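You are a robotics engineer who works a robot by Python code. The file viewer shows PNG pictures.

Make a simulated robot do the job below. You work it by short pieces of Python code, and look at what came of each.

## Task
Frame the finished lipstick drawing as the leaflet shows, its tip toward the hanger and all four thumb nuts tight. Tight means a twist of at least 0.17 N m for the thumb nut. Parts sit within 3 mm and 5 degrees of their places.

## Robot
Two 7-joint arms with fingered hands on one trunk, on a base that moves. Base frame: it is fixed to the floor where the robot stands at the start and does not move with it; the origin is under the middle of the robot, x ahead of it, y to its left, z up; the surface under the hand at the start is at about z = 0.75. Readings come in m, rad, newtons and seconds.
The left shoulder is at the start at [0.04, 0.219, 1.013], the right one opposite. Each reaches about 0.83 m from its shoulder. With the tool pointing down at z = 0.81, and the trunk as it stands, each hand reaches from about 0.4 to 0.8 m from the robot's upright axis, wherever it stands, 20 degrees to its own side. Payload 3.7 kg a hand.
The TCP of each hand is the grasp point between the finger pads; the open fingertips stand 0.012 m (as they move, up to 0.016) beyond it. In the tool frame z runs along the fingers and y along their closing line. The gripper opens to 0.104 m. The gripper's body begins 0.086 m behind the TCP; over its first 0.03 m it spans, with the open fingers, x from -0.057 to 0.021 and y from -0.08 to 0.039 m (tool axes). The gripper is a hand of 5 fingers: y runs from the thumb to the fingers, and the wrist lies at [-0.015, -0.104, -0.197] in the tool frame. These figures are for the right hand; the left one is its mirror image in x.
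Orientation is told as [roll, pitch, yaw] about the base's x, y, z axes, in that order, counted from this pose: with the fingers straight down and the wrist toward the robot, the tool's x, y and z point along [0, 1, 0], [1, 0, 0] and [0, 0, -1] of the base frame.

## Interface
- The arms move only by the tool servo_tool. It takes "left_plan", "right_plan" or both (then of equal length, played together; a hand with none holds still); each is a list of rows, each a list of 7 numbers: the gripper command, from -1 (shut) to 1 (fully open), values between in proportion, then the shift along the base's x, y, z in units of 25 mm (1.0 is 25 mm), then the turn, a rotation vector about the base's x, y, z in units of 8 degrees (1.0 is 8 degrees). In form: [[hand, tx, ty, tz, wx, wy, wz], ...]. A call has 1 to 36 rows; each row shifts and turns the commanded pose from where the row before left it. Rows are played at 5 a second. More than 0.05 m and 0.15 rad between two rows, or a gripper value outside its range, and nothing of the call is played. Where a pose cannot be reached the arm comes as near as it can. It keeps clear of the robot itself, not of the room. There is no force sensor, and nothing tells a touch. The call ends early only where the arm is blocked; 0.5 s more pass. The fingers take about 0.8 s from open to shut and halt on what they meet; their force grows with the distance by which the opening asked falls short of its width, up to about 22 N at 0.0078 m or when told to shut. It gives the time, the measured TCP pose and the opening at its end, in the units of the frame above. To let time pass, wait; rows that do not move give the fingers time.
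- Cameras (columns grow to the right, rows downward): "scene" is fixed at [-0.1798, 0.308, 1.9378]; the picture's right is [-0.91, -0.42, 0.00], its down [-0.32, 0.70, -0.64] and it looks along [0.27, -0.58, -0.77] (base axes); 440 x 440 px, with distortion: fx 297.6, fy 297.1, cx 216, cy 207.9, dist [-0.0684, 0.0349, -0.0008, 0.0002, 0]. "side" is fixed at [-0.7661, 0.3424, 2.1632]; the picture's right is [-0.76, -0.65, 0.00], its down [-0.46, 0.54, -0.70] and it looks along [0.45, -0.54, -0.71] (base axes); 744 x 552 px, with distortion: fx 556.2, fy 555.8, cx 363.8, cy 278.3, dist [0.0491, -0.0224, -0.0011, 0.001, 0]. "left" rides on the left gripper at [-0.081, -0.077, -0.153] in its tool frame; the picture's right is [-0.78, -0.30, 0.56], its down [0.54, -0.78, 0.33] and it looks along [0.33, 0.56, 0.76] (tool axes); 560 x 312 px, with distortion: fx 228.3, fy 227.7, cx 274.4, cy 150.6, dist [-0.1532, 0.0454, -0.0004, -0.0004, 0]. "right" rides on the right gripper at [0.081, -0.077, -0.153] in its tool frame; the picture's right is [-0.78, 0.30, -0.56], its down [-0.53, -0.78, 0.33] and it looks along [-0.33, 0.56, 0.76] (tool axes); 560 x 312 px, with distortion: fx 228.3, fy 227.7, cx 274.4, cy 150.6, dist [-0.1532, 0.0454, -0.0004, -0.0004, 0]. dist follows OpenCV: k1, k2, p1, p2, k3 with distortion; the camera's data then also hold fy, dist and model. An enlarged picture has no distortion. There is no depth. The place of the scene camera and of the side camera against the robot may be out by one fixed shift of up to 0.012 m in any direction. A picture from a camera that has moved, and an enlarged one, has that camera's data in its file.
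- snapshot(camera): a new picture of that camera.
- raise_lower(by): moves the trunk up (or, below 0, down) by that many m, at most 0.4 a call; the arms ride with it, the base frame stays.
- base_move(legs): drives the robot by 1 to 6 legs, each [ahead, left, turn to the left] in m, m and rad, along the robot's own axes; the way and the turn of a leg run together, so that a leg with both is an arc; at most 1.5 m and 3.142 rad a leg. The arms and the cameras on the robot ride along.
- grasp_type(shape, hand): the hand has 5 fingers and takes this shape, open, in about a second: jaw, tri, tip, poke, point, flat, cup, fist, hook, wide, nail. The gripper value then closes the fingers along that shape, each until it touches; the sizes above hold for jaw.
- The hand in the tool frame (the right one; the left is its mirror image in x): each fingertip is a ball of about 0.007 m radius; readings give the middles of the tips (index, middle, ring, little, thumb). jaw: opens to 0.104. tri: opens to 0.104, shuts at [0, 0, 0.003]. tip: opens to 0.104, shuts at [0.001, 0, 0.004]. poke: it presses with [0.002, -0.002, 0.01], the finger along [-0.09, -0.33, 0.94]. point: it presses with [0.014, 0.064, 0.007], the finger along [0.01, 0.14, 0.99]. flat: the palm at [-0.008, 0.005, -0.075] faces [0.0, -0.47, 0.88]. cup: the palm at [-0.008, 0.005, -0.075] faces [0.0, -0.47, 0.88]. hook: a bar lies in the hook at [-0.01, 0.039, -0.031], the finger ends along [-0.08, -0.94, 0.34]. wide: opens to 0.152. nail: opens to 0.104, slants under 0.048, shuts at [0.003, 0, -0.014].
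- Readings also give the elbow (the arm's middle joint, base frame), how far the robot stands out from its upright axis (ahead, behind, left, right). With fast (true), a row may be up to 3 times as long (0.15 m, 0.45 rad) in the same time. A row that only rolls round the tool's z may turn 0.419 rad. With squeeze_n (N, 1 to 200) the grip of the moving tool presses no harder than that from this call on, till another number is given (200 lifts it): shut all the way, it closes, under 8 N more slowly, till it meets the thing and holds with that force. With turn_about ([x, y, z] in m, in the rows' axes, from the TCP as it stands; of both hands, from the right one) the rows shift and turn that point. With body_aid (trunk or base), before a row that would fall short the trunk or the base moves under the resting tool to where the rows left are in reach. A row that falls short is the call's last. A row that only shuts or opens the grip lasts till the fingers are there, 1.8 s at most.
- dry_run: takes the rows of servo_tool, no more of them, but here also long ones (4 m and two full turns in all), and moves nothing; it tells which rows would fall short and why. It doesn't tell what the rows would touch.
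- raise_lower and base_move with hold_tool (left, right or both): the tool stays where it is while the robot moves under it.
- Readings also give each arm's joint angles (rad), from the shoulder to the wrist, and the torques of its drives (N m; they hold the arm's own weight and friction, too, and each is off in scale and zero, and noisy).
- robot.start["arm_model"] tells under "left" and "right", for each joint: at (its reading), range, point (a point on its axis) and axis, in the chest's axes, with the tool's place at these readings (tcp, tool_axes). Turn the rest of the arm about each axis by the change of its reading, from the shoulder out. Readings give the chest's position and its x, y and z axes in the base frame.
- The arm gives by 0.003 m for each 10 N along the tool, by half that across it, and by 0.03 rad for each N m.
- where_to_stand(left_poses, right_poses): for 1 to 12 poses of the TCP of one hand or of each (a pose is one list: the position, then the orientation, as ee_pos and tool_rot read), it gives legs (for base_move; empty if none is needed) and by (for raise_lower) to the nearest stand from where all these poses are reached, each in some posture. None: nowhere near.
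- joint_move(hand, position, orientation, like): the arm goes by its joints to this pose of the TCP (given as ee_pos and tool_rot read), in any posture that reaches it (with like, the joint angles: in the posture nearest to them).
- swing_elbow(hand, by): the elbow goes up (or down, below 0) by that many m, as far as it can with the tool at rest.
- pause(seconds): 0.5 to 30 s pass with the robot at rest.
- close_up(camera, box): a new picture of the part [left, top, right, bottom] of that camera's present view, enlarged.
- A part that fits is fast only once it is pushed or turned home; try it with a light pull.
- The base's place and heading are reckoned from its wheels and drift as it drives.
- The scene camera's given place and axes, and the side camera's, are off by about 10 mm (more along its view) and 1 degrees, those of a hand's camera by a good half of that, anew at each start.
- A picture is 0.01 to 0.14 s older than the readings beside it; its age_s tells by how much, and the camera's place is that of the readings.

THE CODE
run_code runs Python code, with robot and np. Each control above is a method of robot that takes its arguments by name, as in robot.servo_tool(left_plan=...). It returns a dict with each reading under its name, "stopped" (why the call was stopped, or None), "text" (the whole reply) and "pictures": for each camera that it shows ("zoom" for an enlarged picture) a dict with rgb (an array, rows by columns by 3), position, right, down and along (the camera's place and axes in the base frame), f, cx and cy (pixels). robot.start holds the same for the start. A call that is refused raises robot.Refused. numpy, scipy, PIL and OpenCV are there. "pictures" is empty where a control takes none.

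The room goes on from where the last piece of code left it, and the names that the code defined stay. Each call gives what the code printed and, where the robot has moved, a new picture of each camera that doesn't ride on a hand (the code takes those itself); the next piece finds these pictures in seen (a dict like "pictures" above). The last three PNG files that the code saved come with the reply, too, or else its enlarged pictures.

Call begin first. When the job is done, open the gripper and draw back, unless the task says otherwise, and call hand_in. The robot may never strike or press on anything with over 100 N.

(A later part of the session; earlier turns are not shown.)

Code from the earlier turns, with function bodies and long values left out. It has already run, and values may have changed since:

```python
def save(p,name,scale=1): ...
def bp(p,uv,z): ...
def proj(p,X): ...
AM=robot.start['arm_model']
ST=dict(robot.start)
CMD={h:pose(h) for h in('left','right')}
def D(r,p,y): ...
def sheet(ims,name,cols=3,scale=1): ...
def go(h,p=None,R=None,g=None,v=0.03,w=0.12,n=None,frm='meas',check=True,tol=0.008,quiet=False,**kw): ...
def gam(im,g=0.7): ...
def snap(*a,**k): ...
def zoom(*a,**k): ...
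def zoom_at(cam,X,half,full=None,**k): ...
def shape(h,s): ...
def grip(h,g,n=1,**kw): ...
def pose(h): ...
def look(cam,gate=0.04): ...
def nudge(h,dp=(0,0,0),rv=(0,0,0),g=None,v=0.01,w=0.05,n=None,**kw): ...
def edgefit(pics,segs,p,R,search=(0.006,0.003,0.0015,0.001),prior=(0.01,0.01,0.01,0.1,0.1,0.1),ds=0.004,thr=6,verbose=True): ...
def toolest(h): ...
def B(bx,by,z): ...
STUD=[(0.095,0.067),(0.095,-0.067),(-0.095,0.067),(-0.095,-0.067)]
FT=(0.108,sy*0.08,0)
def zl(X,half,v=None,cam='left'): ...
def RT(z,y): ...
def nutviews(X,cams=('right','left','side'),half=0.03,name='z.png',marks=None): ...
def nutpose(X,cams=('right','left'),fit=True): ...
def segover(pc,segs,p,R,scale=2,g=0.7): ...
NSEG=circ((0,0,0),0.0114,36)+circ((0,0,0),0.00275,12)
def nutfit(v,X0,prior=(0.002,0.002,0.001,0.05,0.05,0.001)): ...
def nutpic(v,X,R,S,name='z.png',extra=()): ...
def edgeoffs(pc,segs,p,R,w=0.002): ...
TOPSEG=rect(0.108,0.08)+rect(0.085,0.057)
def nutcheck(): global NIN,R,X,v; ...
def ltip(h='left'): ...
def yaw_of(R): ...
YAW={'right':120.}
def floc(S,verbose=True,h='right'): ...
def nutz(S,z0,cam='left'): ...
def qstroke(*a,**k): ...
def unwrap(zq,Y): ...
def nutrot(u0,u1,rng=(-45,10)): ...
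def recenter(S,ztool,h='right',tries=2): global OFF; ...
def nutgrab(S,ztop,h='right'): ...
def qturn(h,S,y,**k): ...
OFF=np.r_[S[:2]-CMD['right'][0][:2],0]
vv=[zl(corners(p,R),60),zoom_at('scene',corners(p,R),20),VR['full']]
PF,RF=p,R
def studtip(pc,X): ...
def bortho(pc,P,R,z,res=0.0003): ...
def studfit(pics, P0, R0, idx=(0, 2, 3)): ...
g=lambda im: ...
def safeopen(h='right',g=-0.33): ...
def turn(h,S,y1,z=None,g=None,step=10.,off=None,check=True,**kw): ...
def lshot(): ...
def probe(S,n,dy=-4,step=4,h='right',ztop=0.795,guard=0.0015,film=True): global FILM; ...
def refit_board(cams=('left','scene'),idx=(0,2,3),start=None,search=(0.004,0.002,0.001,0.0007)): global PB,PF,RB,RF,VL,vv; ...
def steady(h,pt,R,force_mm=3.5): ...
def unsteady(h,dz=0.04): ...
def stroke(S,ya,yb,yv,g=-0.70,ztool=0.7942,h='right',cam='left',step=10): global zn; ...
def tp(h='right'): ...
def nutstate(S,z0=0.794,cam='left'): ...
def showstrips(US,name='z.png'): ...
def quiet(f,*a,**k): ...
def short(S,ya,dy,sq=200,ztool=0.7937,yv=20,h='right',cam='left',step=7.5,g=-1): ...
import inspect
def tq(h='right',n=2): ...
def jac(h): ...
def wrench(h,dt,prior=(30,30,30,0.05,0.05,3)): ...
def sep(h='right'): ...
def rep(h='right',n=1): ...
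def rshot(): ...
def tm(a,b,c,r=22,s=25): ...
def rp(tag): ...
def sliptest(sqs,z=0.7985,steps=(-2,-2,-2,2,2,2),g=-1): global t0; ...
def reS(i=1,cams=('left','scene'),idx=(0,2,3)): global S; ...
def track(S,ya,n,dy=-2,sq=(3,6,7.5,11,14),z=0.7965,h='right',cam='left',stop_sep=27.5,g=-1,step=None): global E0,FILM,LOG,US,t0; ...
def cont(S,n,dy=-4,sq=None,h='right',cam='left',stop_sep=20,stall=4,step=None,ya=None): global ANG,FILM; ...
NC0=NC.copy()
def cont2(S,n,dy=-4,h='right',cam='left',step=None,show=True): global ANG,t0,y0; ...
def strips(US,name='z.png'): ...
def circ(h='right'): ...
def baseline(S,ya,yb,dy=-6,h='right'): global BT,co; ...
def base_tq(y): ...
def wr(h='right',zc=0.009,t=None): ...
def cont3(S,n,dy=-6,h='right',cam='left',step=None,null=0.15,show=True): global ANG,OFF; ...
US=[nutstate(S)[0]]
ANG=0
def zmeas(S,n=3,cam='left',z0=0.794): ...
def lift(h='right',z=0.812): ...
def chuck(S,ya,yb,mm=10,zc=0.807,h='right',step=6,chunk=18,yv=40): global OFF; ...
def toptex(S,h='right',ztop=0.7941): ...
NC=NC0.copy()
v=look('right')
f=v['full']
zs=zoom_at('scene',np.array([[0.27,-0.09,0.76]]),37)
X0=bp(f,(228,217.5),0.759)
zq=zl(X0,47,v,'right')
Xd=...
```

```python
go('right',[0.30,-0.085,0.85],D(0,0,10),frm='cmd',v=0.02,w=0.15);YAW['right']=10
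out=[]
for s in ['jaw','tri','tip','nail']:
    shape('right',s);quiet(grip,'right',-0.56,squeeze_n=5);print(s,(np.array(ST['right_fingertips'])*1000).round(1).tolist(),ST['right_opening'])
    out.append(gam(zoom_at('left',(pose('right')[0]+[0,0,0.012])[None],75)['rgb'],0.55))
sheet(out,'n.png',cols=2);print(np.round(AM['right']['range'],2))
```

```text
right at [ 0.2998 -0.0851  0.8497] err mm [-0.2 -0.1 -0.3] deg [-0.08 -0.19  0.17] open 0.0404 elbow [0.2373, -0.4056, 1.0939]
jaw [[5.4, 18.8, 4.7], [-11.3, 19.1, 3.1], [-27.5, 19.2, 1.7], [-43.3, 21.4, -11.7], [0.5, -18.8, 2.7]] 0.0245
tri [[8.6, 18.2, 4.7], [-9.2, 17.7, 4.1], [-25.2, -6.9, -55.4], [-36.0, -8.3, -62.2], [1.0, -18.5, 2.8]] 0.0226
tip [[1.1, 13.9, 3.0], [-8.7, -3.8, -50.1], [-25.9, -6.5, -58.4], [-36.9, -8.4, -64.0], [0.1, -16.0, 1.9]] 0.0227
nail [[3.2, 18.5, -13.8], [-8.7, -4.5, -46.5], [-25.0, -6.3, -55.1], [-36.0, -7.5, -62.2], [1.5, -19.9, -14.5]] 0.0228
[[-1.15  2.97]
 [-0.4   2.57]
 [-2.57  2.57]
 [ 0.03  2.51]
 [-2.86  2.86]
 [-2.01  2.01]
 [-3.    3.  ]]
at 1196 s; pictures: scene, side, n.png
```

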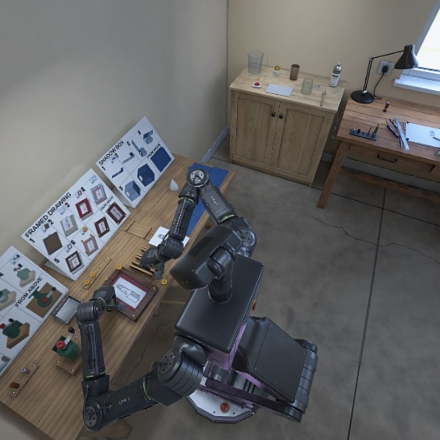

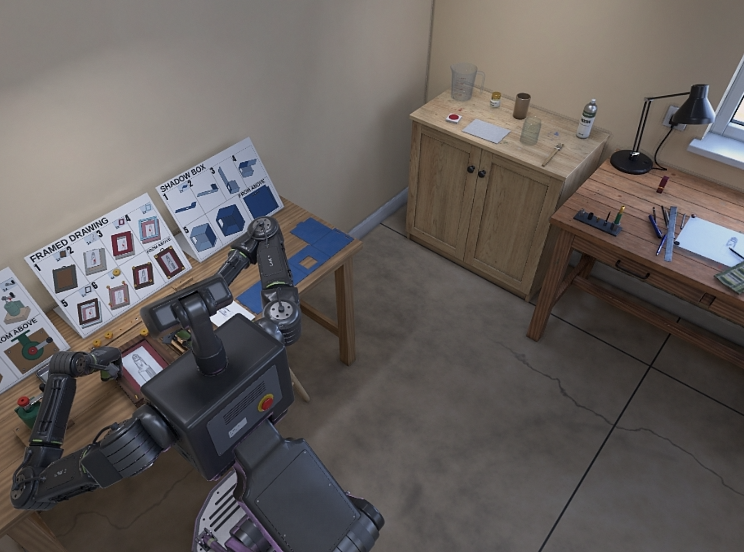

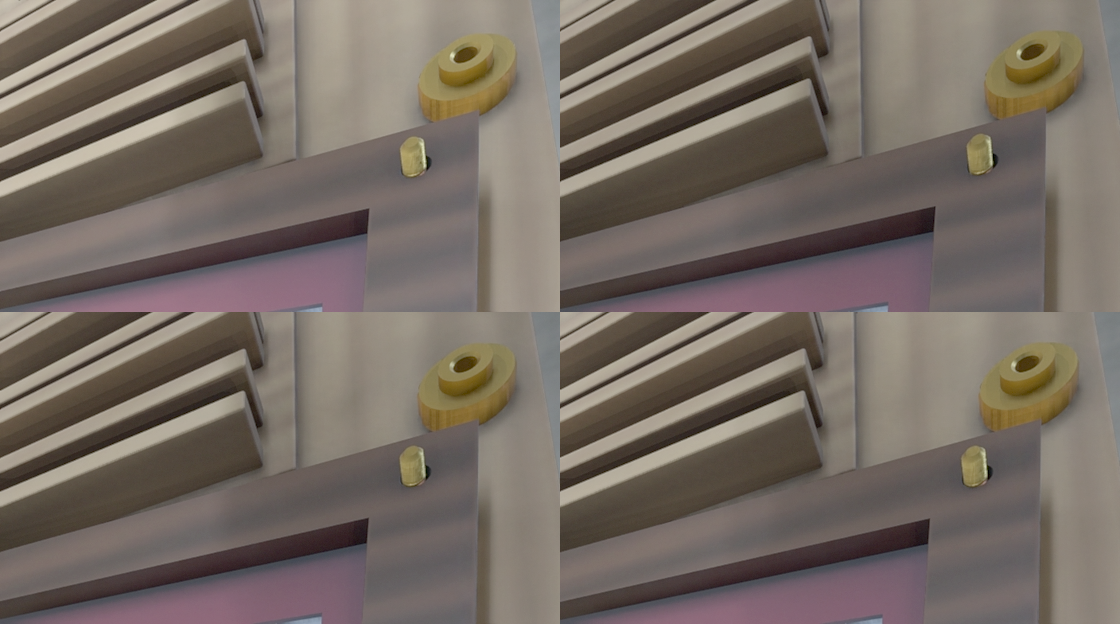

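```python
go('right',[0.44,-0.075,0.835],D(0,0,40),frm='cmd',v=0.025,w=0.15);YAW['right']=40
out=[]
for s in ['nail','tip','jaw','tri']:
    shape('right',s);quiet(grip,'right',-0.56,squeeze_n=5);print(s,(np.array(ST['right_fingertips'])*1000).round(1).tolist(),ST['right_opening'])
    out.append(gam(zoom_at('left',(pose('right')[0]+[0,0,0.012])[None],65)['rgb'],0.55))
sheet(out,'n.png',cols=2,scale=1.4)
```

```text
right at [ 0.4382 -0.075   0.8344] err mm [-1.8  0.  -0.6] deg [ 0.15 -0.09  0.31] open 0.0229 elbow [0.2352, -0.4099, 1.0906]
nail [[3.0, 18.2, -14.2], [-8.0, -3.2, -47.4], [-24.5, -7.4, -55.4], [-36.0, -7.5, -62.2], [2.4, -19.3, -15.3]] 0.0231
tip [[0.6, 19.5, 3.5], [-8.7, -4.2, -47.0], [-26.0, -7.3, -55.3], [-35.6, -8.9, -62.6], [-0.4, -20.0, 3.6]] 0.0218
jaw [[5.9, 18.0, 3.9], [-10.9, 18.3, 4.3], [-26.7, 18.4, 0.1], [-42.5, 21.3, -11.5], [-0.3, -18.9, 3.4]] 0.0225
tri [[8.9, 17.9, 3.0], [-8.4, 17.6, 4.0], [-25.7, -7.2, -54.6], [-37.8, -8.0, -62.2], [-0.5, -19.1, 2.6]] 0.0245
at 1210 s; pictures: scene, side, n.png
```

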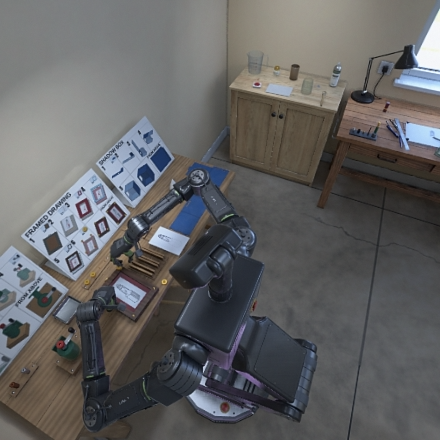

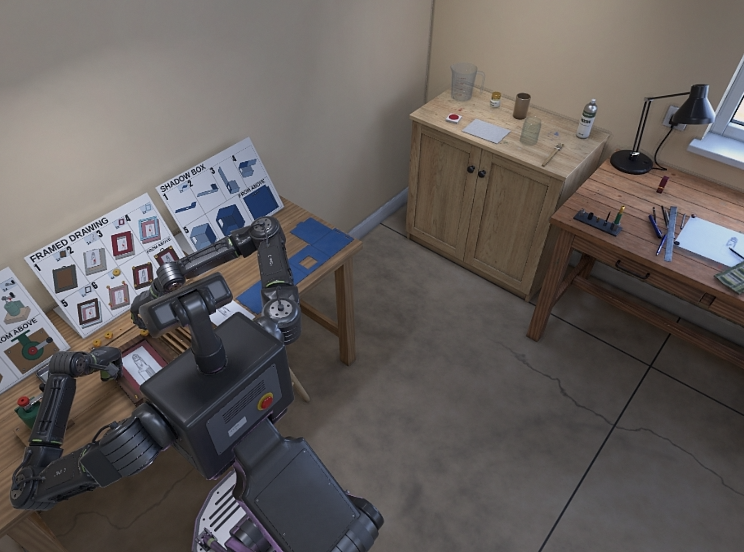

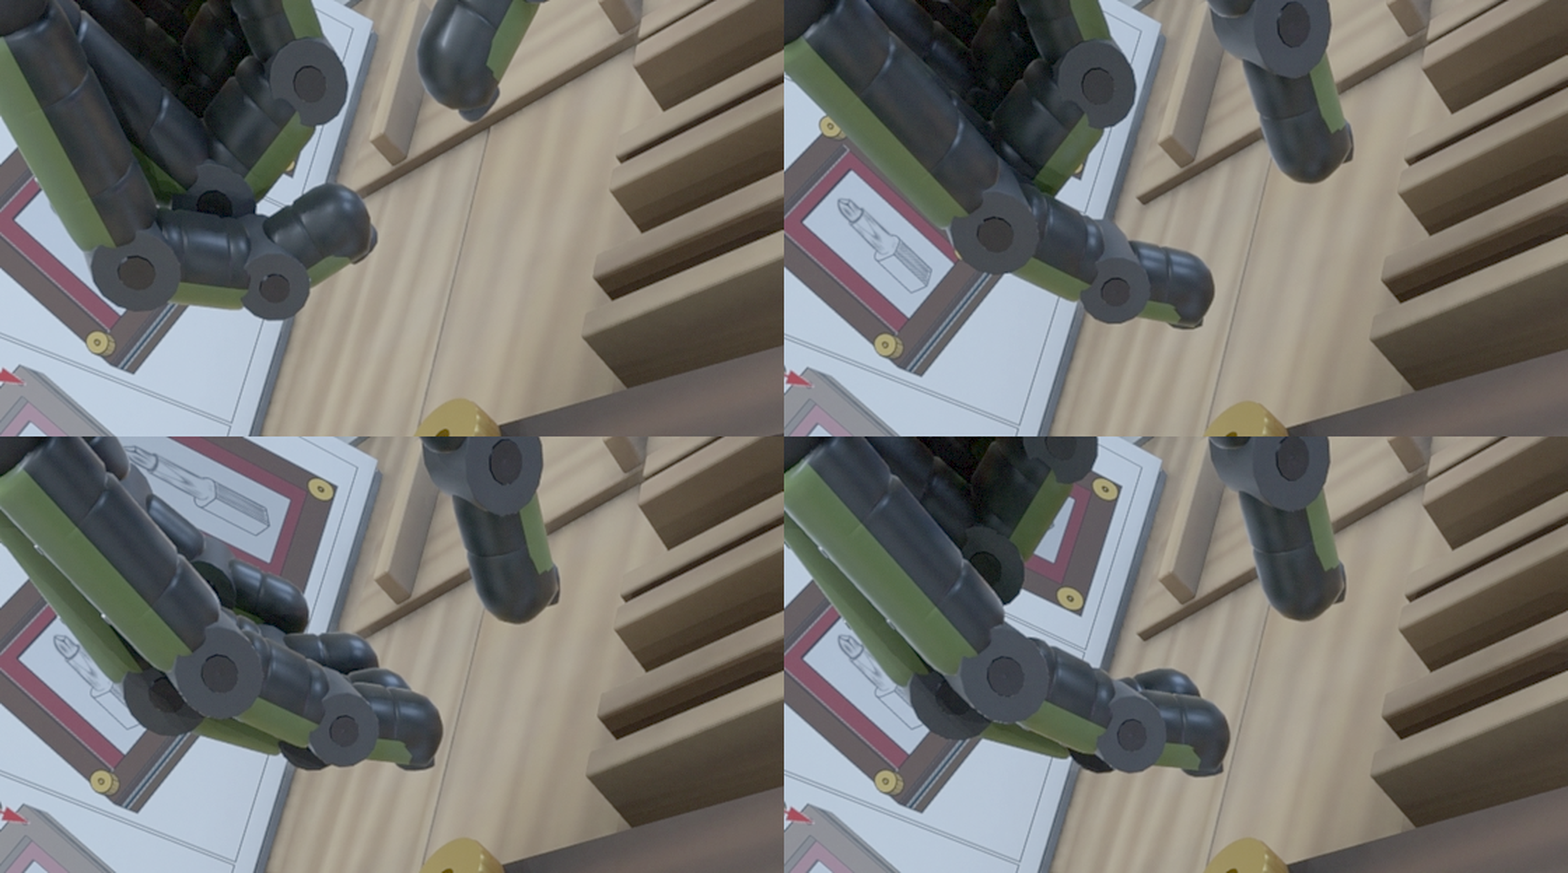

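```python
S=B(*STUD[1],0.79);quiet(grip,'right',0.3,squeeze_n=3);th=np.array(ST['right_fingertips'][4]);print(th)
Rr=D(0,0,30);goal=np.r_[S[:2],0.7915]-Rr@np.array([0.022,0,0])-Rr@th
go('right',goal+[0,0,0.03],Rr,frm='cmd',quiet=True);YAW['right']=30;go('right',goal+[0,0,0.002],Rr,frm='cmd',v=0.008,quiet=True)
w=floc(S,False,'right');nudge('right',goal-w['tool'][0],quiet=True)
nudge('right',Rr@np.array([0.001,0,0]),quiet=True);t0=tq('right',3)
f=snap('right');P,T=toolest('right');uv=np.ravel(proj(f,(P+T@th)[None]));BX=[uv[0]-70,min(uv[1]-39,312-78),uv[0]+70,min(uv[1]+39,312)]
sh=lambda:gam(zoom('right',BX)['rgb'],0.6);R0=sh();c=(280,int((uv[1]-BX[1])*4));print(c);F=[R0]
for i in range(9):
    nudge('right',Rr@np.array([0.0015,0,0]),quiet=True,tol=0.02);t=tq('right',1);w,sd=wrench('right',t-t0);F.append(sh())
    print(i,'Ftool',(Rr.T@w[:3]).round(1),'Mz %.3f'%w[5],'expected %.3f'%np.cross(Rr@th,w[:3])[2],'dt7 %.3f'%(t-t0)[6],'thumb px',tm(R0,F[-1],c),(np.array(ST['right_fingertips'][4])*1000).round(1))
    if np.linalg.norm(w[:2])>5.5: break
nudge('right',-Rr@np.array([0.0015*(i+1),0,0]),quiet=True,tol=0.02);nudge('right',(0,0,0.03),quiet=True)
sheet([F[0],F[-1]],'film.png',cols=2)
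```

```text
[-0.0001 -0.042   0.003 ]
(280, 156)
0 Ftool [ 0.7 -0.3  0.1] Mz 0.014 expected -0.031 dt7 0.013 thumb px (1, 1) [ -0.1 -42.    3. ]
1 Ftool [ 1.8 -0.6  0.2] Mz -0.022 expected -0.078 dt7 0.078 thumb px (2, -1) [ -1.2 -42.1   2.9]
2 Ftool [ 4.  -0.4  0.3] Mz -0.105 expected -0.167 dt7 0.223 thumb px (1, 2) [ -0.4 -41.7   2.9]
3 Ftool [5.  0.2 0.6] Mz -0.172 expected -0.211 dt7 0.318 thumb px (2, 3) [ -0.4 -41.7   2.9]
4 Ftool [ 6.6 -0.5  0.4] Mz -0.236 expected -0.279 dt7 0.418 thumb px (2, 0) [ -0.4 -41.7   2.9]
at 1223 s; pictures: scene, side, film.png
```

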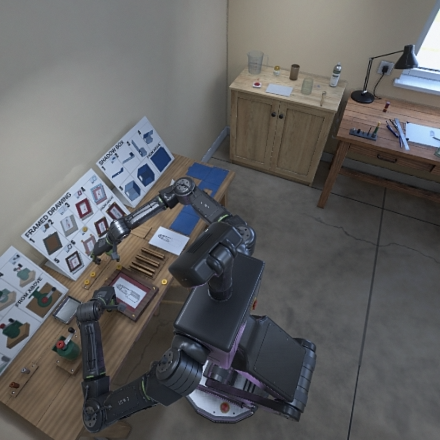

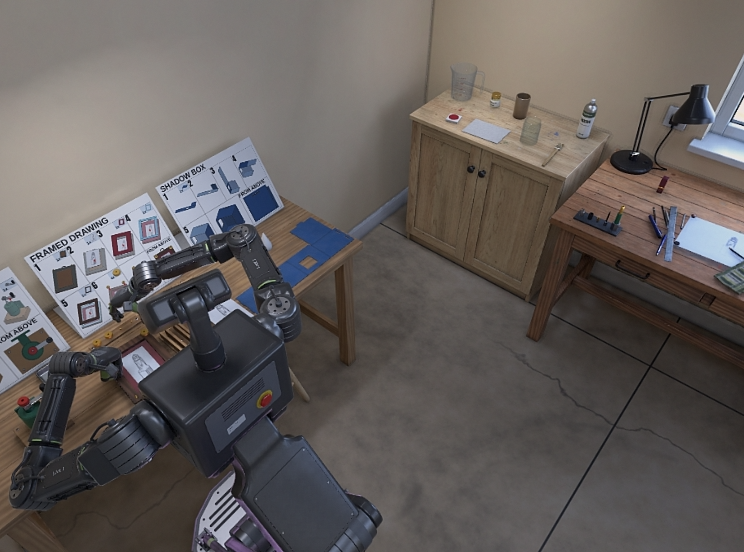

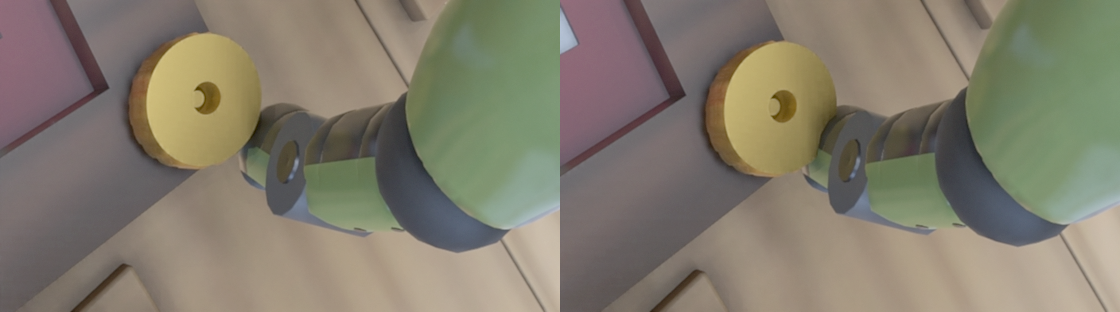

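```python
NCT=np.array([-0.0002,0.0015,0.])
def topprep(S,ya,yb,h='right',base=True):
    global NC
    NC=NCT.copy();quiet(grip,h,-1,n=2,squeeze_n=1.5)
    quiet(turn,h,S,ya,z=0.8125-OFF[2],step=8);quiet(recenter,S,0.811,h,2)
    if base: baseline(S,ya,yb,-8 if yb<ya else 8,h)
    quiet(turn,h,S,ya+3,step=8);quiet(turn,h,S,ya,step=3);quiet(recenter,S,0.8088,h,3)
def topdown(Fz=26,h='right'):
    for i in range(10):
        w=wr(h,0.013)
        if w[2]<-Fz+1.2: break
        nudge(h,np.r_[-np.clip(w[:2],-5,5)*0.0004,-np.clip((Fz+w[2])/1.9,1,5)/1000],quiet=True,tol=0.04,v=0.003)
    print('pressed',w[:3].round(1),'Mz %.2f'%w[5],circ(h),tp(h))
def topturn(S,n,dy=-5,h='right',cam='left',null=0.3):
    global ANG,OFF,US
    OFF=np.r_[(S-CMD[h][1]@NC-CMD[h][0])[:2],OFF[2]];F=[];G=[];z0=pose(h)[0][2];M=[]
    for i in range(n):
        quiet(turn,h,S,YAW[h]+dy,step=abs(dy),check=False);w=wr(h,0.013);pm,Rm=pose(h);ez=(pm[2]-z0)*1000;M.append(w[5])
        d=(0,0)
        if cam: u,Xq=nutstate(S,cam=cam);d=nutrot(US[-1],u,(dy/2-9,dy/2+9));US.append(u);ANG+=d[0];F.append(lshot())
        G.append(rshot())
        print(YAW[h],'nut %.1f (%.2f) sum %.1f'%(d[0],d[1],ANG),'F',w[:3].round(1),'Mz %.2f'%w[5],'ye %.2f'%(yaw_of(Rm)-YAW[h]),'ez %.1f'%ez,tp(h))
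        OFF=OFF+np.r_[np.clip(w[:2],-6,6)*null/1000,0]
        if abs(ez)>3.0: break
    k=np.unique(np.linspace(0,len(G)-1,3).astype(int))
    sheet(([F[i] for i in k] if F else [])+[G[i] for i in k],'film.png',cols=len(k));return M
reS(1);quiet(grip,'right',-0.33,squeeze_n=3)
go('right',np.r_[S[:2],0.822],D(0,0,70),frm='cmd',quiet=True);YAW['right']=70;OFF=np.zeros(3)
topprep(S,70,14);topdown(26)
US=[nutstate(S)[0]];ANG=0
topturn(S,8)
```

```text
board [0.383  0.0189] yaw -4.91 S [ 0.4719 -0.056   0.79  ]
baseline sd [0.251 0.24  0.032 0.188 0.057 0.048 0.019]
pressed [  2.6   1.8 -26.5] Mz -0.12 (array([-0.7,  1.4]), np.float64(9.0)) [[8.3, 1.1, 3.6], [-9.6, 2.2, 3.7], [-0.4, -7.6, 2.9]]
65 nut -0.2 (0.96) sum -0.2 F [  2.2   1.4 -25.8] Mz -0.17 ye 0.18 ez -0.3 [[7.7, -0.8, 2.9], [-9.1, 0.9, 2.2], [-0.8, -7.9, 3.8]]
60 nut -2.8 (0.91) sum -3.0 F [  0.3  -0.2 -25.1] Mz -0.12 ye 0.19 ez -3.0 [[7.7, -0.8, 2.9], [-9.2, -1.1, 2.0], [-0.8, -7.9, 3.8]]
at 1245 s; pictures: scene, side, film.png
```

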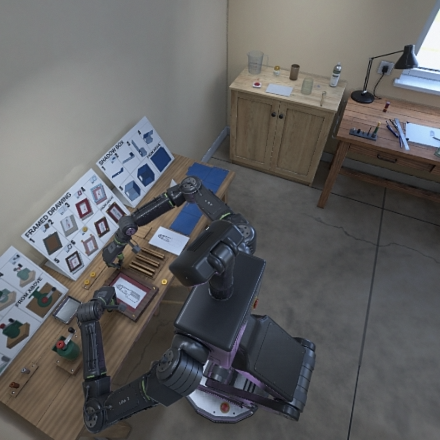

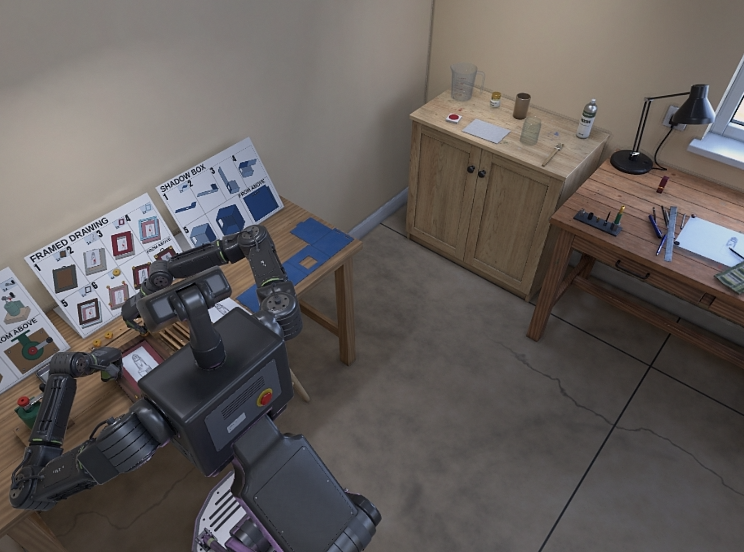

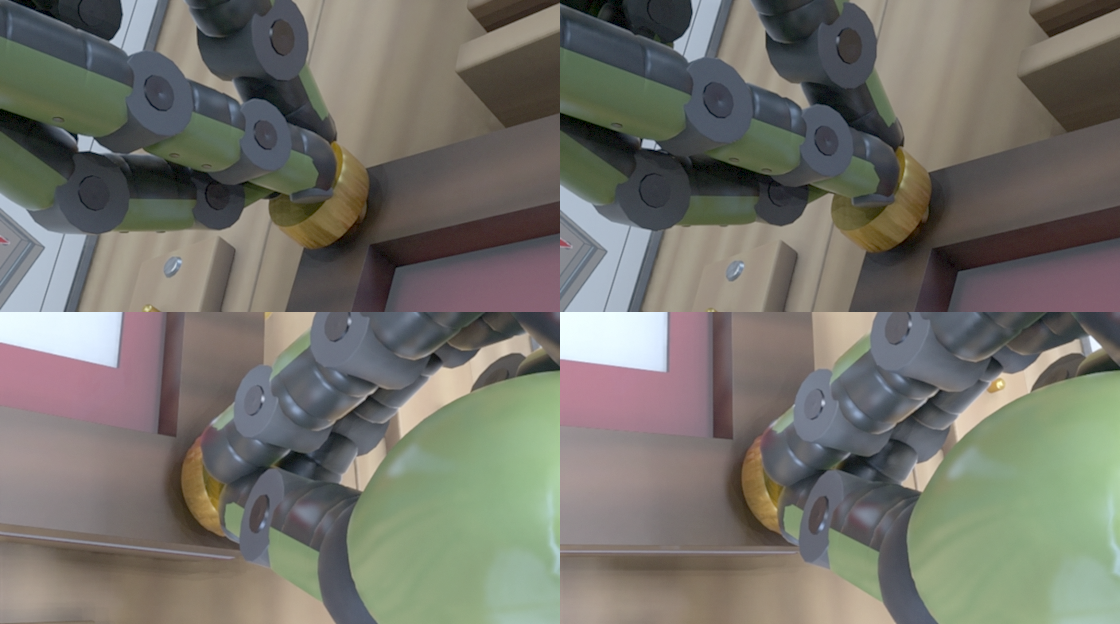

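```python
M=topturn(S,8);strips(US)
```

```text
55 nut 2.5 (0.91) sum -0.5 F [  0.9   0.3 -24.4] Mz 0.02 ye 0.27 ez 1.4 [[7.8, -1.9, 3.1], [-9.0, -1.8, 1.6], [-0.8, -7.9, 3.8]]
Traceback (most recent call last):
  File "code221", line 1, in <module>
    M=topturn(S,8);strips(US)
  File "code220", line 18, in topturn
    quiet(turn,h,S,YAW[h]+dy,step=abs(dy),check=False);w=wr(h,0.013);pm,Rm=pose(h);ez=(pm[2]-z0)*1000;M.append(w[5])
    ~~~~~^^^^^^^^^^^^^^^^^^^^^^^^^^^^^^^^^^^^^^^^^^^^^
  File "code167", line 8, in quiet
    with contextlib.redirect_stdout(io.StringIO()): return f(*a,**k)
                                                           ~^^^^^^^^
  File "code160", line 18, in turn
    if r.get('stopped'): CMD[h]=pose(h);YAW[h]=yaw_of(CMD[h][1]);raise Halt(r['text'][:400])
                                                                 ^^^^^^^^^^^^^^^^^^^^^^^^^^^
Halt: time_s: 1246.9
left_ee_pos: [0.3938, 0.0837, 0.7914]
left_tool_rot: [-0.003, -0.005, -1.05]
left_opening: 0.0
left_shape: poke
left_fingertips: [[-0.0021, 0.0004, 0.0034], [0.0088, -0.0029, -0.047], [0.0246, -0.0063, -0.055], [0.0369, -0.0081, -0.061], [-0.0059, -0.0027, -0.0403]]
left_joint angles: [0.745, 0.627, -0.834, 1.881, 1.079, -1.243, -0.143]
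left_joint torques: [11.67, 4.15, 3.7, 3.64, -
at 1247 s; pictures: scene, side, 4918_zoom.png, 4920_zoom.png, 4921_zoom.png
```

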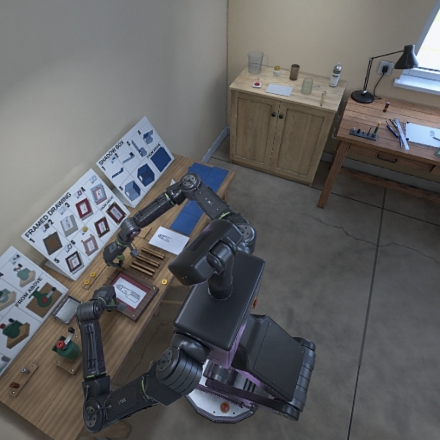

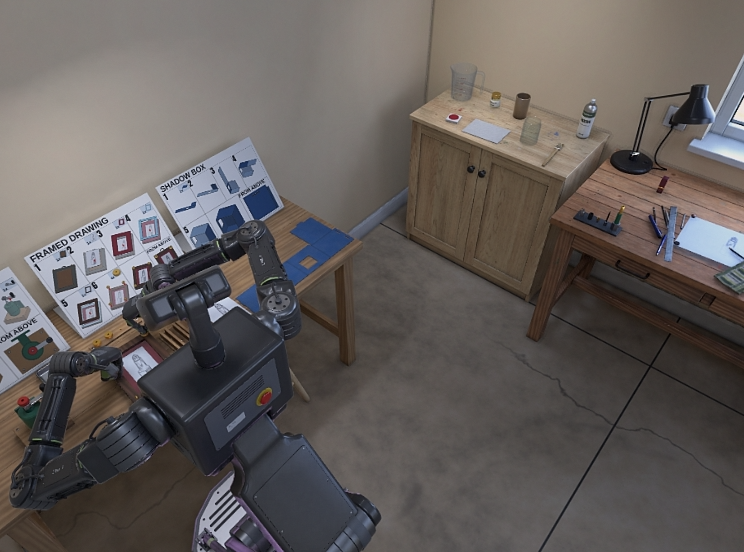

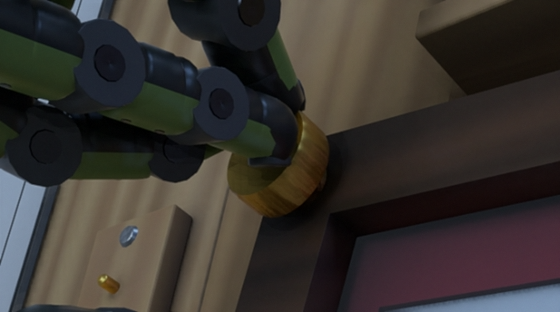

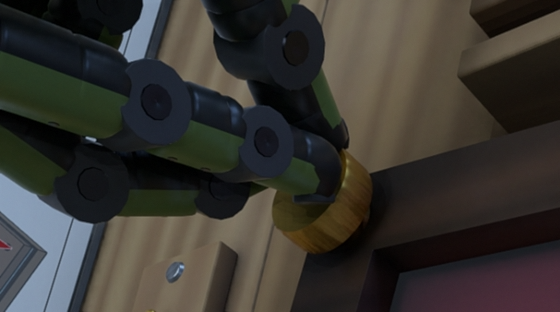

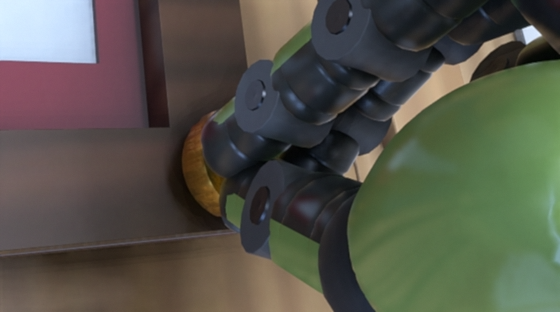

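```python
print(ST['stopped']);print(ST['text'][ST['text'].find('right_ee_pos'):])
print(wr('right',0.013).round(2),CMD['right'][0],YAW)
nudge('right',(0,0,0.02),v=0.005,quiet=True,tol=0.03);print(pose('right')[0],CMD['right'][0]);print(wr('right',0.013).round(2))
```

```text
stopped in row 1 (right hand): the arm was blocked; the commanded pose is now the measured one
right_ee_pos: [0.4756, -0.058, 0.8055]
right_tool_rot: [-0.001, -0.024, 0.881]
right_opening: 0.0
right_shape: tri
right_fingertips: [[0.0078, -0.0019, 0.0031], [-0.0088, -0.0002, 0.003], [-0.0255, -0.0066, -0.0581], [-0.0371, -0.0082, -0.0641], [0.0006, -0.0086, 0.0029]]
right_joint angles: [1.562, 0.599, -1.859, 1.614, 1.391, -0.62, 0.243]
right_joint torques: [13.55, -0.66, 5.23, -0.49, -0.24, 0.52, -0.27]
right_elbow: [0.2548, -0.3831, 1.0849]
right joints allow a turn about the tool's z of: [3.142, -1.745]
trunk travel left (down, up): [-0.332, 0.14]
robot x, y, heading: [-0.0586, 0.0035, 0.004]
stands out: [0.597, 0.384, 0.47, 0.456]
chest position: [-0.0597, -0.001, 1.0944]
chest axes: [[1.0, 0.0034, -0.0008], [-0.0034, 1.0, 0.0003], [0.0008, -0.0003, 1.0]]
stopped in row 1 (right hand): the arm was blocked; the commanded pose is now the measured one
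[ 3.5   1.98 -6.7   0.    0.    0.  ] [ 0.4735 -0.0564  0.8055] {'right': np.float64(50.6813609208544)}
[ 0.4749 -0.0572  0.8216] [ 0.4735 -0.0564  0.8255]
[ 0.19  0.34 -0.23  0.01  0.01  0.02]
at 1248 s; pictures: scene, side
```

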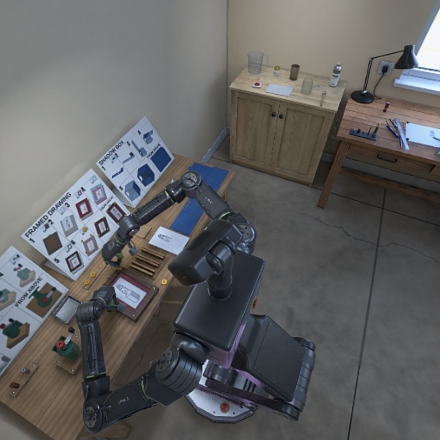

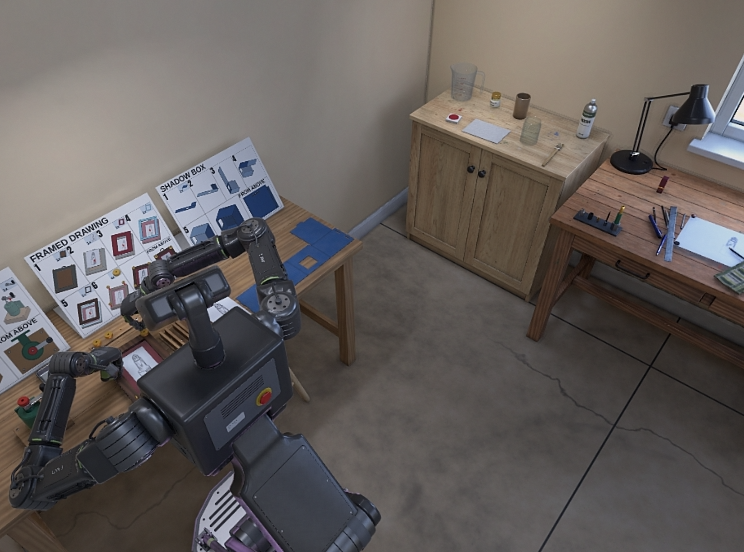

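```python
CMD['right']=pose('right');NC=NC0.copy()
nudge('left',(0,0,-0.003),quiet=True,tol=0.03)
quiet(grip,'right',-0.2,squeeze_n=200);reS(1)
def thumbtest(S,yaw=120,N=8,n=10,h='right',z=0.7905,ds=1.5,sgn=1,cam='left',fi=4):
    global t0,US,ANG,FT
    th=np.array(ST[h+'_fingertips'][fi]);Rr=D(0,0,yaw);sy=1 if fi==4 else -1;goal=np.r_[S[:2],z]-Rr@np.array([0,0.021*sy,0])-Rr@th
    go(h,goal+[0,0,0.028],Rr,frm='cmd',quiet=True,w=0.15);YAW[h]=yaw;go(h,goal+[0,0,0.003],Rr,frm='cmd',v=0.008,quiet=True)
    w=floc(S,False,h);nudge(h,goal-w['tool'][0],quiet=True);t0=tq(h,3);US=[nutstate(S,cam=cam)[0]];ANG=0;FT=[]
    def rd(tag):
        global ANG
        w,sd=wrench(h,tq(h,0)-t0);P,T=floc(S,False,h)['tool'];c=P+T@np.array(ST[h+'_fingertips'][fi]);r=(c-S)[:2];rho=np.linalg.norm(r);n_=r/rho
        Fn=-w[:2]@n_;Ft=n_[0]*w[1]-n_[1]*w[0];u,_=nutstate(S,cam=cam);d=nutrot(US[-1],u,(-10,8));US.append(u);ANG+=d[0];FT.append(rshot())
        print(tag,'N %.1f Ft %.1f T %.3f'%(Fn,Ft,Ft*0.0114),'Fz %.1f'%w[2],'rho %.1f ang %.0f z %.4f'%(rho*1000,np.degrees(np.arctan2(r[1],r[0])),c[2]),'nut %.1f (%.2f)'%(ANG,d[1]),'tip',(np.array(ST[h+'_fingertips'][fi])*1000).round(1),'board',((P-CMD[h][0])*1000).round(1)[:2]);return Fn,Ft,rho
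    for i in range(12):
        nudge(h,Rr@np.array([0,0.003*sy,0]),quiet=True,tol=0.03);Fn,Ft,rho=rd('press')
        if Fn>N-1: break
    for i in range(n):
        nudge(h,Rr@np.array([ds/1000*sgn*sy,0,0]),quiet=True,tol=0.03);Fn,Ft,rho=rd('draw')
        if Fn<2 or rho>0.022: break
    go(h,goal,Rr,frm='cmd',v=0.004,quiet=True,tol=0.03);nudge(h,(0,0,0.028),quiet=True)
    sheet([FT[i] for i in np.unique(np.linspace(0,len(FT)-1,3).astype(int))],'film.png')
thumbtest(S,120,8,8)
```

```text
board [0.3824 0.0196] yaw -4.68 S [ 0.4716 -0.0549  0.79  ]
press N 0.9 Ft 0.0 T 0.000 Fz -0.5 rho 18.3 ang -61 z 0.7912 nut 0.0 (0.74) tip [ -0.2 -28.4   3.1] board [-1.5 -0.1]
press N 2.1 Ft 0.2 T 0.002 Fz -0.2 rho 17.7 ang -60 z 0.7912 nut 0.0 (0.80) tip [ -0.4 -30.4   3.1] board [-1.2 -0.4]
press N 4.5 Ft 0.5 T 0.006 Fz 0.6 rho 18.1 ang -62 z 0.7918 nut 0.0 (0.79) tip [  0.1 -32.4   2.3] board [-0.6 -1.6]
press N 8.0 Ft 0.7 T 0.008 Fz -1.1 rho 17.6 ang -62 z 0.7920 nut 0.2 (0.69) tip [  0.3 -33.    2.6] board [ 0.6 -3.1]
draw N 6.0 Ft -1.5 T -0.017 Fz 1.2 rho 8.6 ang -72 z 0.7886 nut -9.8 (0.30) tip [  0.  -26.3   3.1] board [-0.5 -0.9]
draw N 4.3 Ft -1.5 T -0.017 Fz 0.1 rho 9.4 ang -75 z 0.7881 nut -15.5 (0.55) tip [  0.  -26.3   3.1] board [ 0.4 -1.1]
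draw N 1.9 Ft -1.7 T -0.019 Fz 0.1 rho 8.5 ang -90 z 0.7877 nut -25.5 (0.55) tip [  0.  -26.3   3.1] board [-0.7  0.3]
at 1264 s; pictures: scene, side, film.png
```

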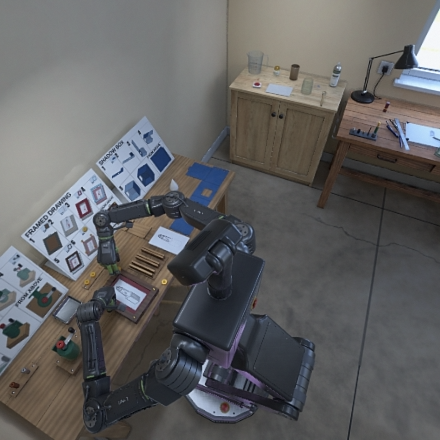

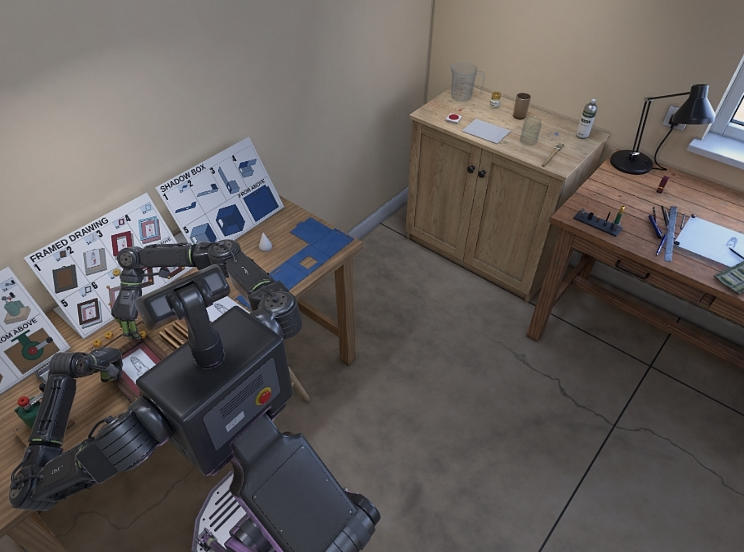

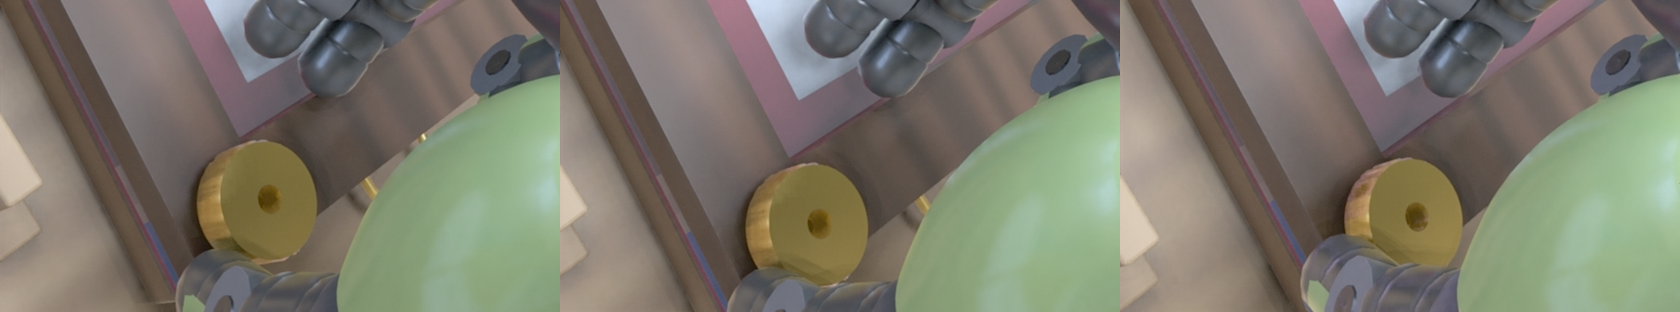

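```python
sheet(FT[2:],'film.png')
quiet(refit_board,cams=('left','scene'),idx=(),search=(0.01,0.006,0.003,0.0015,0.0007));print(PF,np.degrees(np.arctan2(RF[1,0],RF[0,0])))
sheet([segover(vv[0],TOPSEG,PF,RF,1),segover(vv[1],TOPSEG,PF,RF,1)],'b.png',cols=2)
```

```text
[0.3785 0.0261 0.7807] -3.3827658040633444
at 1264 s; pictures: film.png, b.png
```

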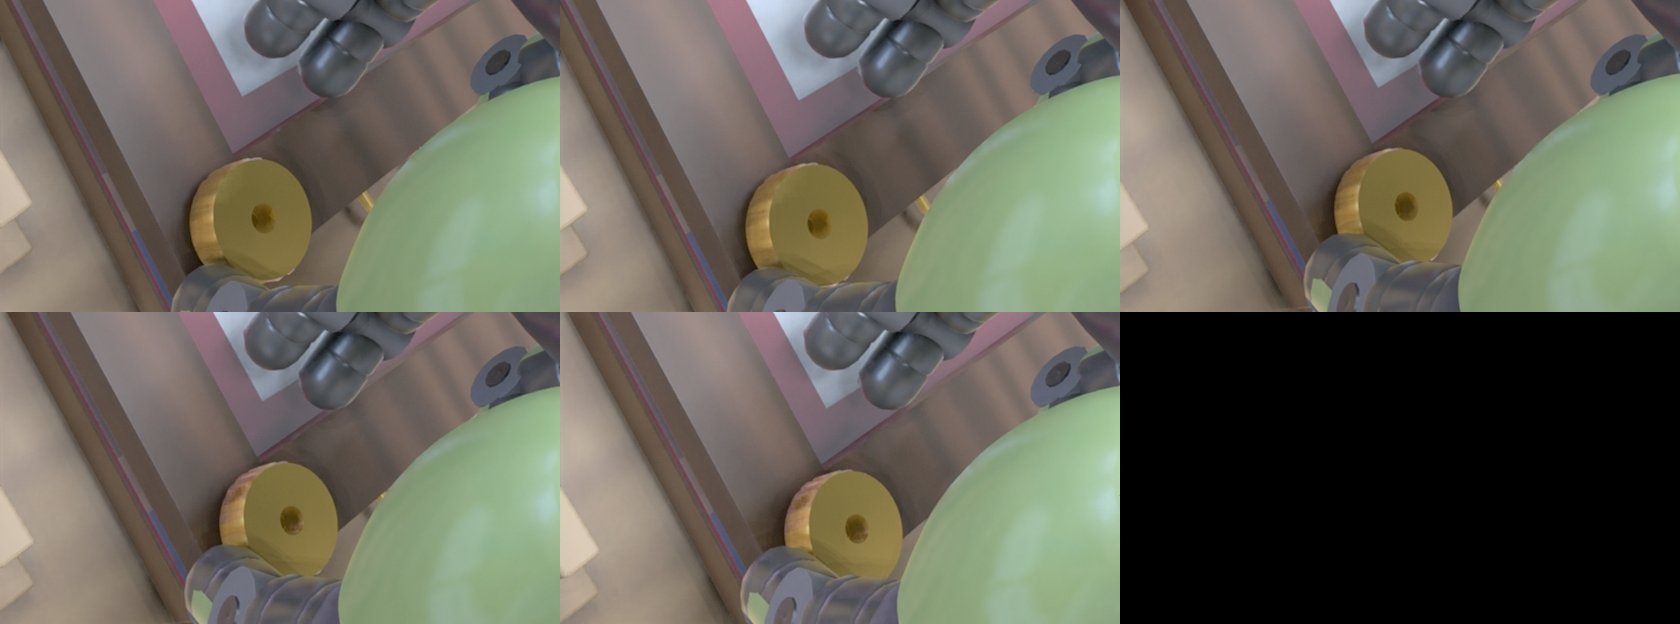

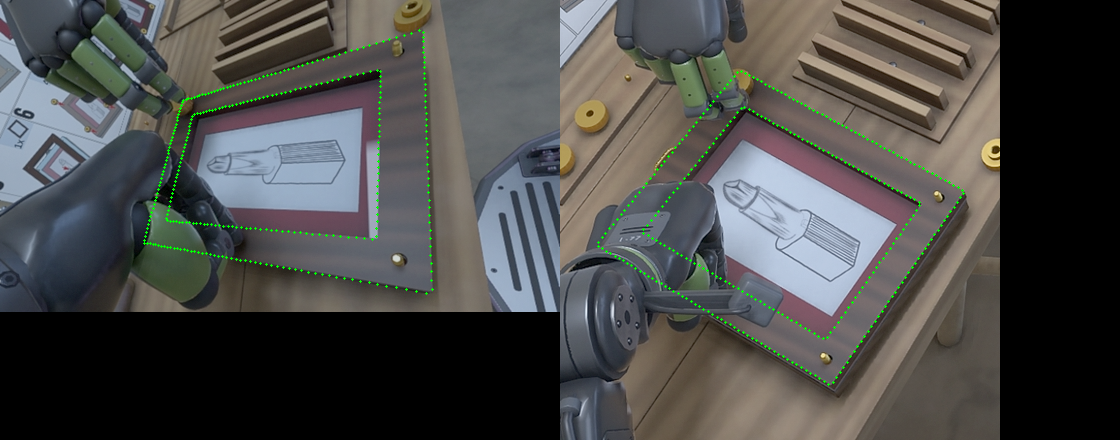

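```python
unsteady('left',0.015);reS(1)
steady('left',B(0.0,0.066,0.78),D(0,0,-60),force_mm=7);reS(1)
quiet(grip,'right',0.1,squeeze_n=1)
def sidetest(S,yaw=30,N=5,n=8,h='right',z=0.7905,ds=1.5,cam='left',fi=4):
    global t0,US,ANG,FT
    th=np.array(ST[h+'_fingertips'][fi]);Rr=D(0,0,yaw);goal=np.r_[S[:2],z]-Rr@np.array([0.021,-0.001,0])-Rr@th
    go(h,goal+[0,0,0.028],Rr,frm='cmd',quiet=True,w=0.15);YAW[h]=yaw;go(h,goal+[0,0,0.003],Rr,frm='cmd',v=0.008,quiet=True)
    w=floc(S,False,h);nudge(h,goal-w['tool'][0],quiet=True);t0=tq(h,3);US=[nutstate(S,cam=cam)[0]];ANG=0;FT=[]
    def rd(tag):
        global ANG
        w,sd=wrench(h,tq(h,0)-t0);P,T=floc(S,False,h)['tool'];c=P+T@np.array(ST[h+'_fingertips'][fi]);r=(c-S)[:2];rho=np.linalg.norm(r);n_=r/rho
        Fn=-w[:2]@n_;Ft=n_[0]*w[1]-n_[1]*w[0];u,_=nutstate(S,cam=cam);d=nutrot(US[-1],u,(-10,8));US.append(u);ANG+=d[0];FT.append(rshot())
        print(tag,'N %.1f Ft %.1f T %.3f'%(Fn,Ft,Ft*0.0114),'Fz %.1f'%w[2],'rho %.1f ang %.0f z %.4f'%(rho*1000,np.degrees(np.arctan2(r[1],r[0])),c[2]),'nut %.1f (%.2f)'%(ANG,d[1]),'tip',(np.array(ST[h+'_fingertips'][fi])*1000).round(1),'board',((P-CMD[h][0])*1000).round(1)[:2]);return Fn,Ft,rho
    for i in range(12):
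        nudge(h,Rr@np.array([0.002,0,0]),quiet=True,tol=0.03);Fn,Ft,rho=rd('press')
        if Fn>N-0.8: break
    for i in range(n):
        nudge(h,Rr@np.array([0,-ds/1000,0]),quiet=True,tol=0.03);Fn,Ft,rho=rd('draw')
        if Fn<1.5 or not 0.014<rho<0.022: break
    go(h,goal,Rr,frm='cmd',v=0.004,quiet=True,tol=0.03);nudge(h,(0,0,0.028),quiet=True)
    sheet([FT[i] for i in np.unique(np.linspace(0,len(FT)-1,3).astype(int))],'film.png')
sidetest(S,30,5,9)
```

```text
board [0.3784 0.0268] yaw -2.76 S [ 0.4701 -0.0447  0.79  ]
 steady tip [0.3816 0.0897 0.7879] shoulder 12.47 -> 7.63 elbow [0.159, 0.4006, 0.9042]
Traceback (most recent call last):
  File "code190", line 4, in reS
    quiet(refit_board,cams=cams,idx=idx);S=B(*STUD[i],0.79);print('board',PB[:2].round(4),'yaw %.2f'%np.degrees(np.arctan2(RB[1,0],RB[0,0])),'S',S.round(4))
    ~~~~~^^^^^^^^^^^^^^^^^^^^^^^^^^^^^^^
  File "code167", line 8, in quiet
    with contextlib.redirect_stdout(io.StringIO()): return f(*a,**k)
                                                           ~^^^^^^^^
  File "code162", line 9, in refit_board
    if idx: PB,RB=studfit([lambda X:zl(X,47),lambda X:zoom_at('scene',X[None],37)][('left' not in cams):],PF,RF,idx)
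                  ~~~~~~~^^^^^^^^^^^^^^^^^^^^^^^^^^^^^^^^^^^^^^^^^^^^^^^^^^^^^^^^^^^^^^^^^^^^^^^^^^^^^^^^^^^^^^^^^^^
  File "code158", line 24, in studfit
    print(i,np.round(np.array(D_)*[1,1000,1000],1).tolist());D_=np.array([d for d in D_ if d[0]>15]);out.append(X[:2]+D_[:,1:].mean(0))
                                                                                                                      ~~^^^^^^
IndexError: too many indices for array: array is 1-dimensional, but 2 were indexed
at 1268 s; pictures: scene, side, 5096_zoom.png, 5097_zoom.png, 5099_zoom.png
```

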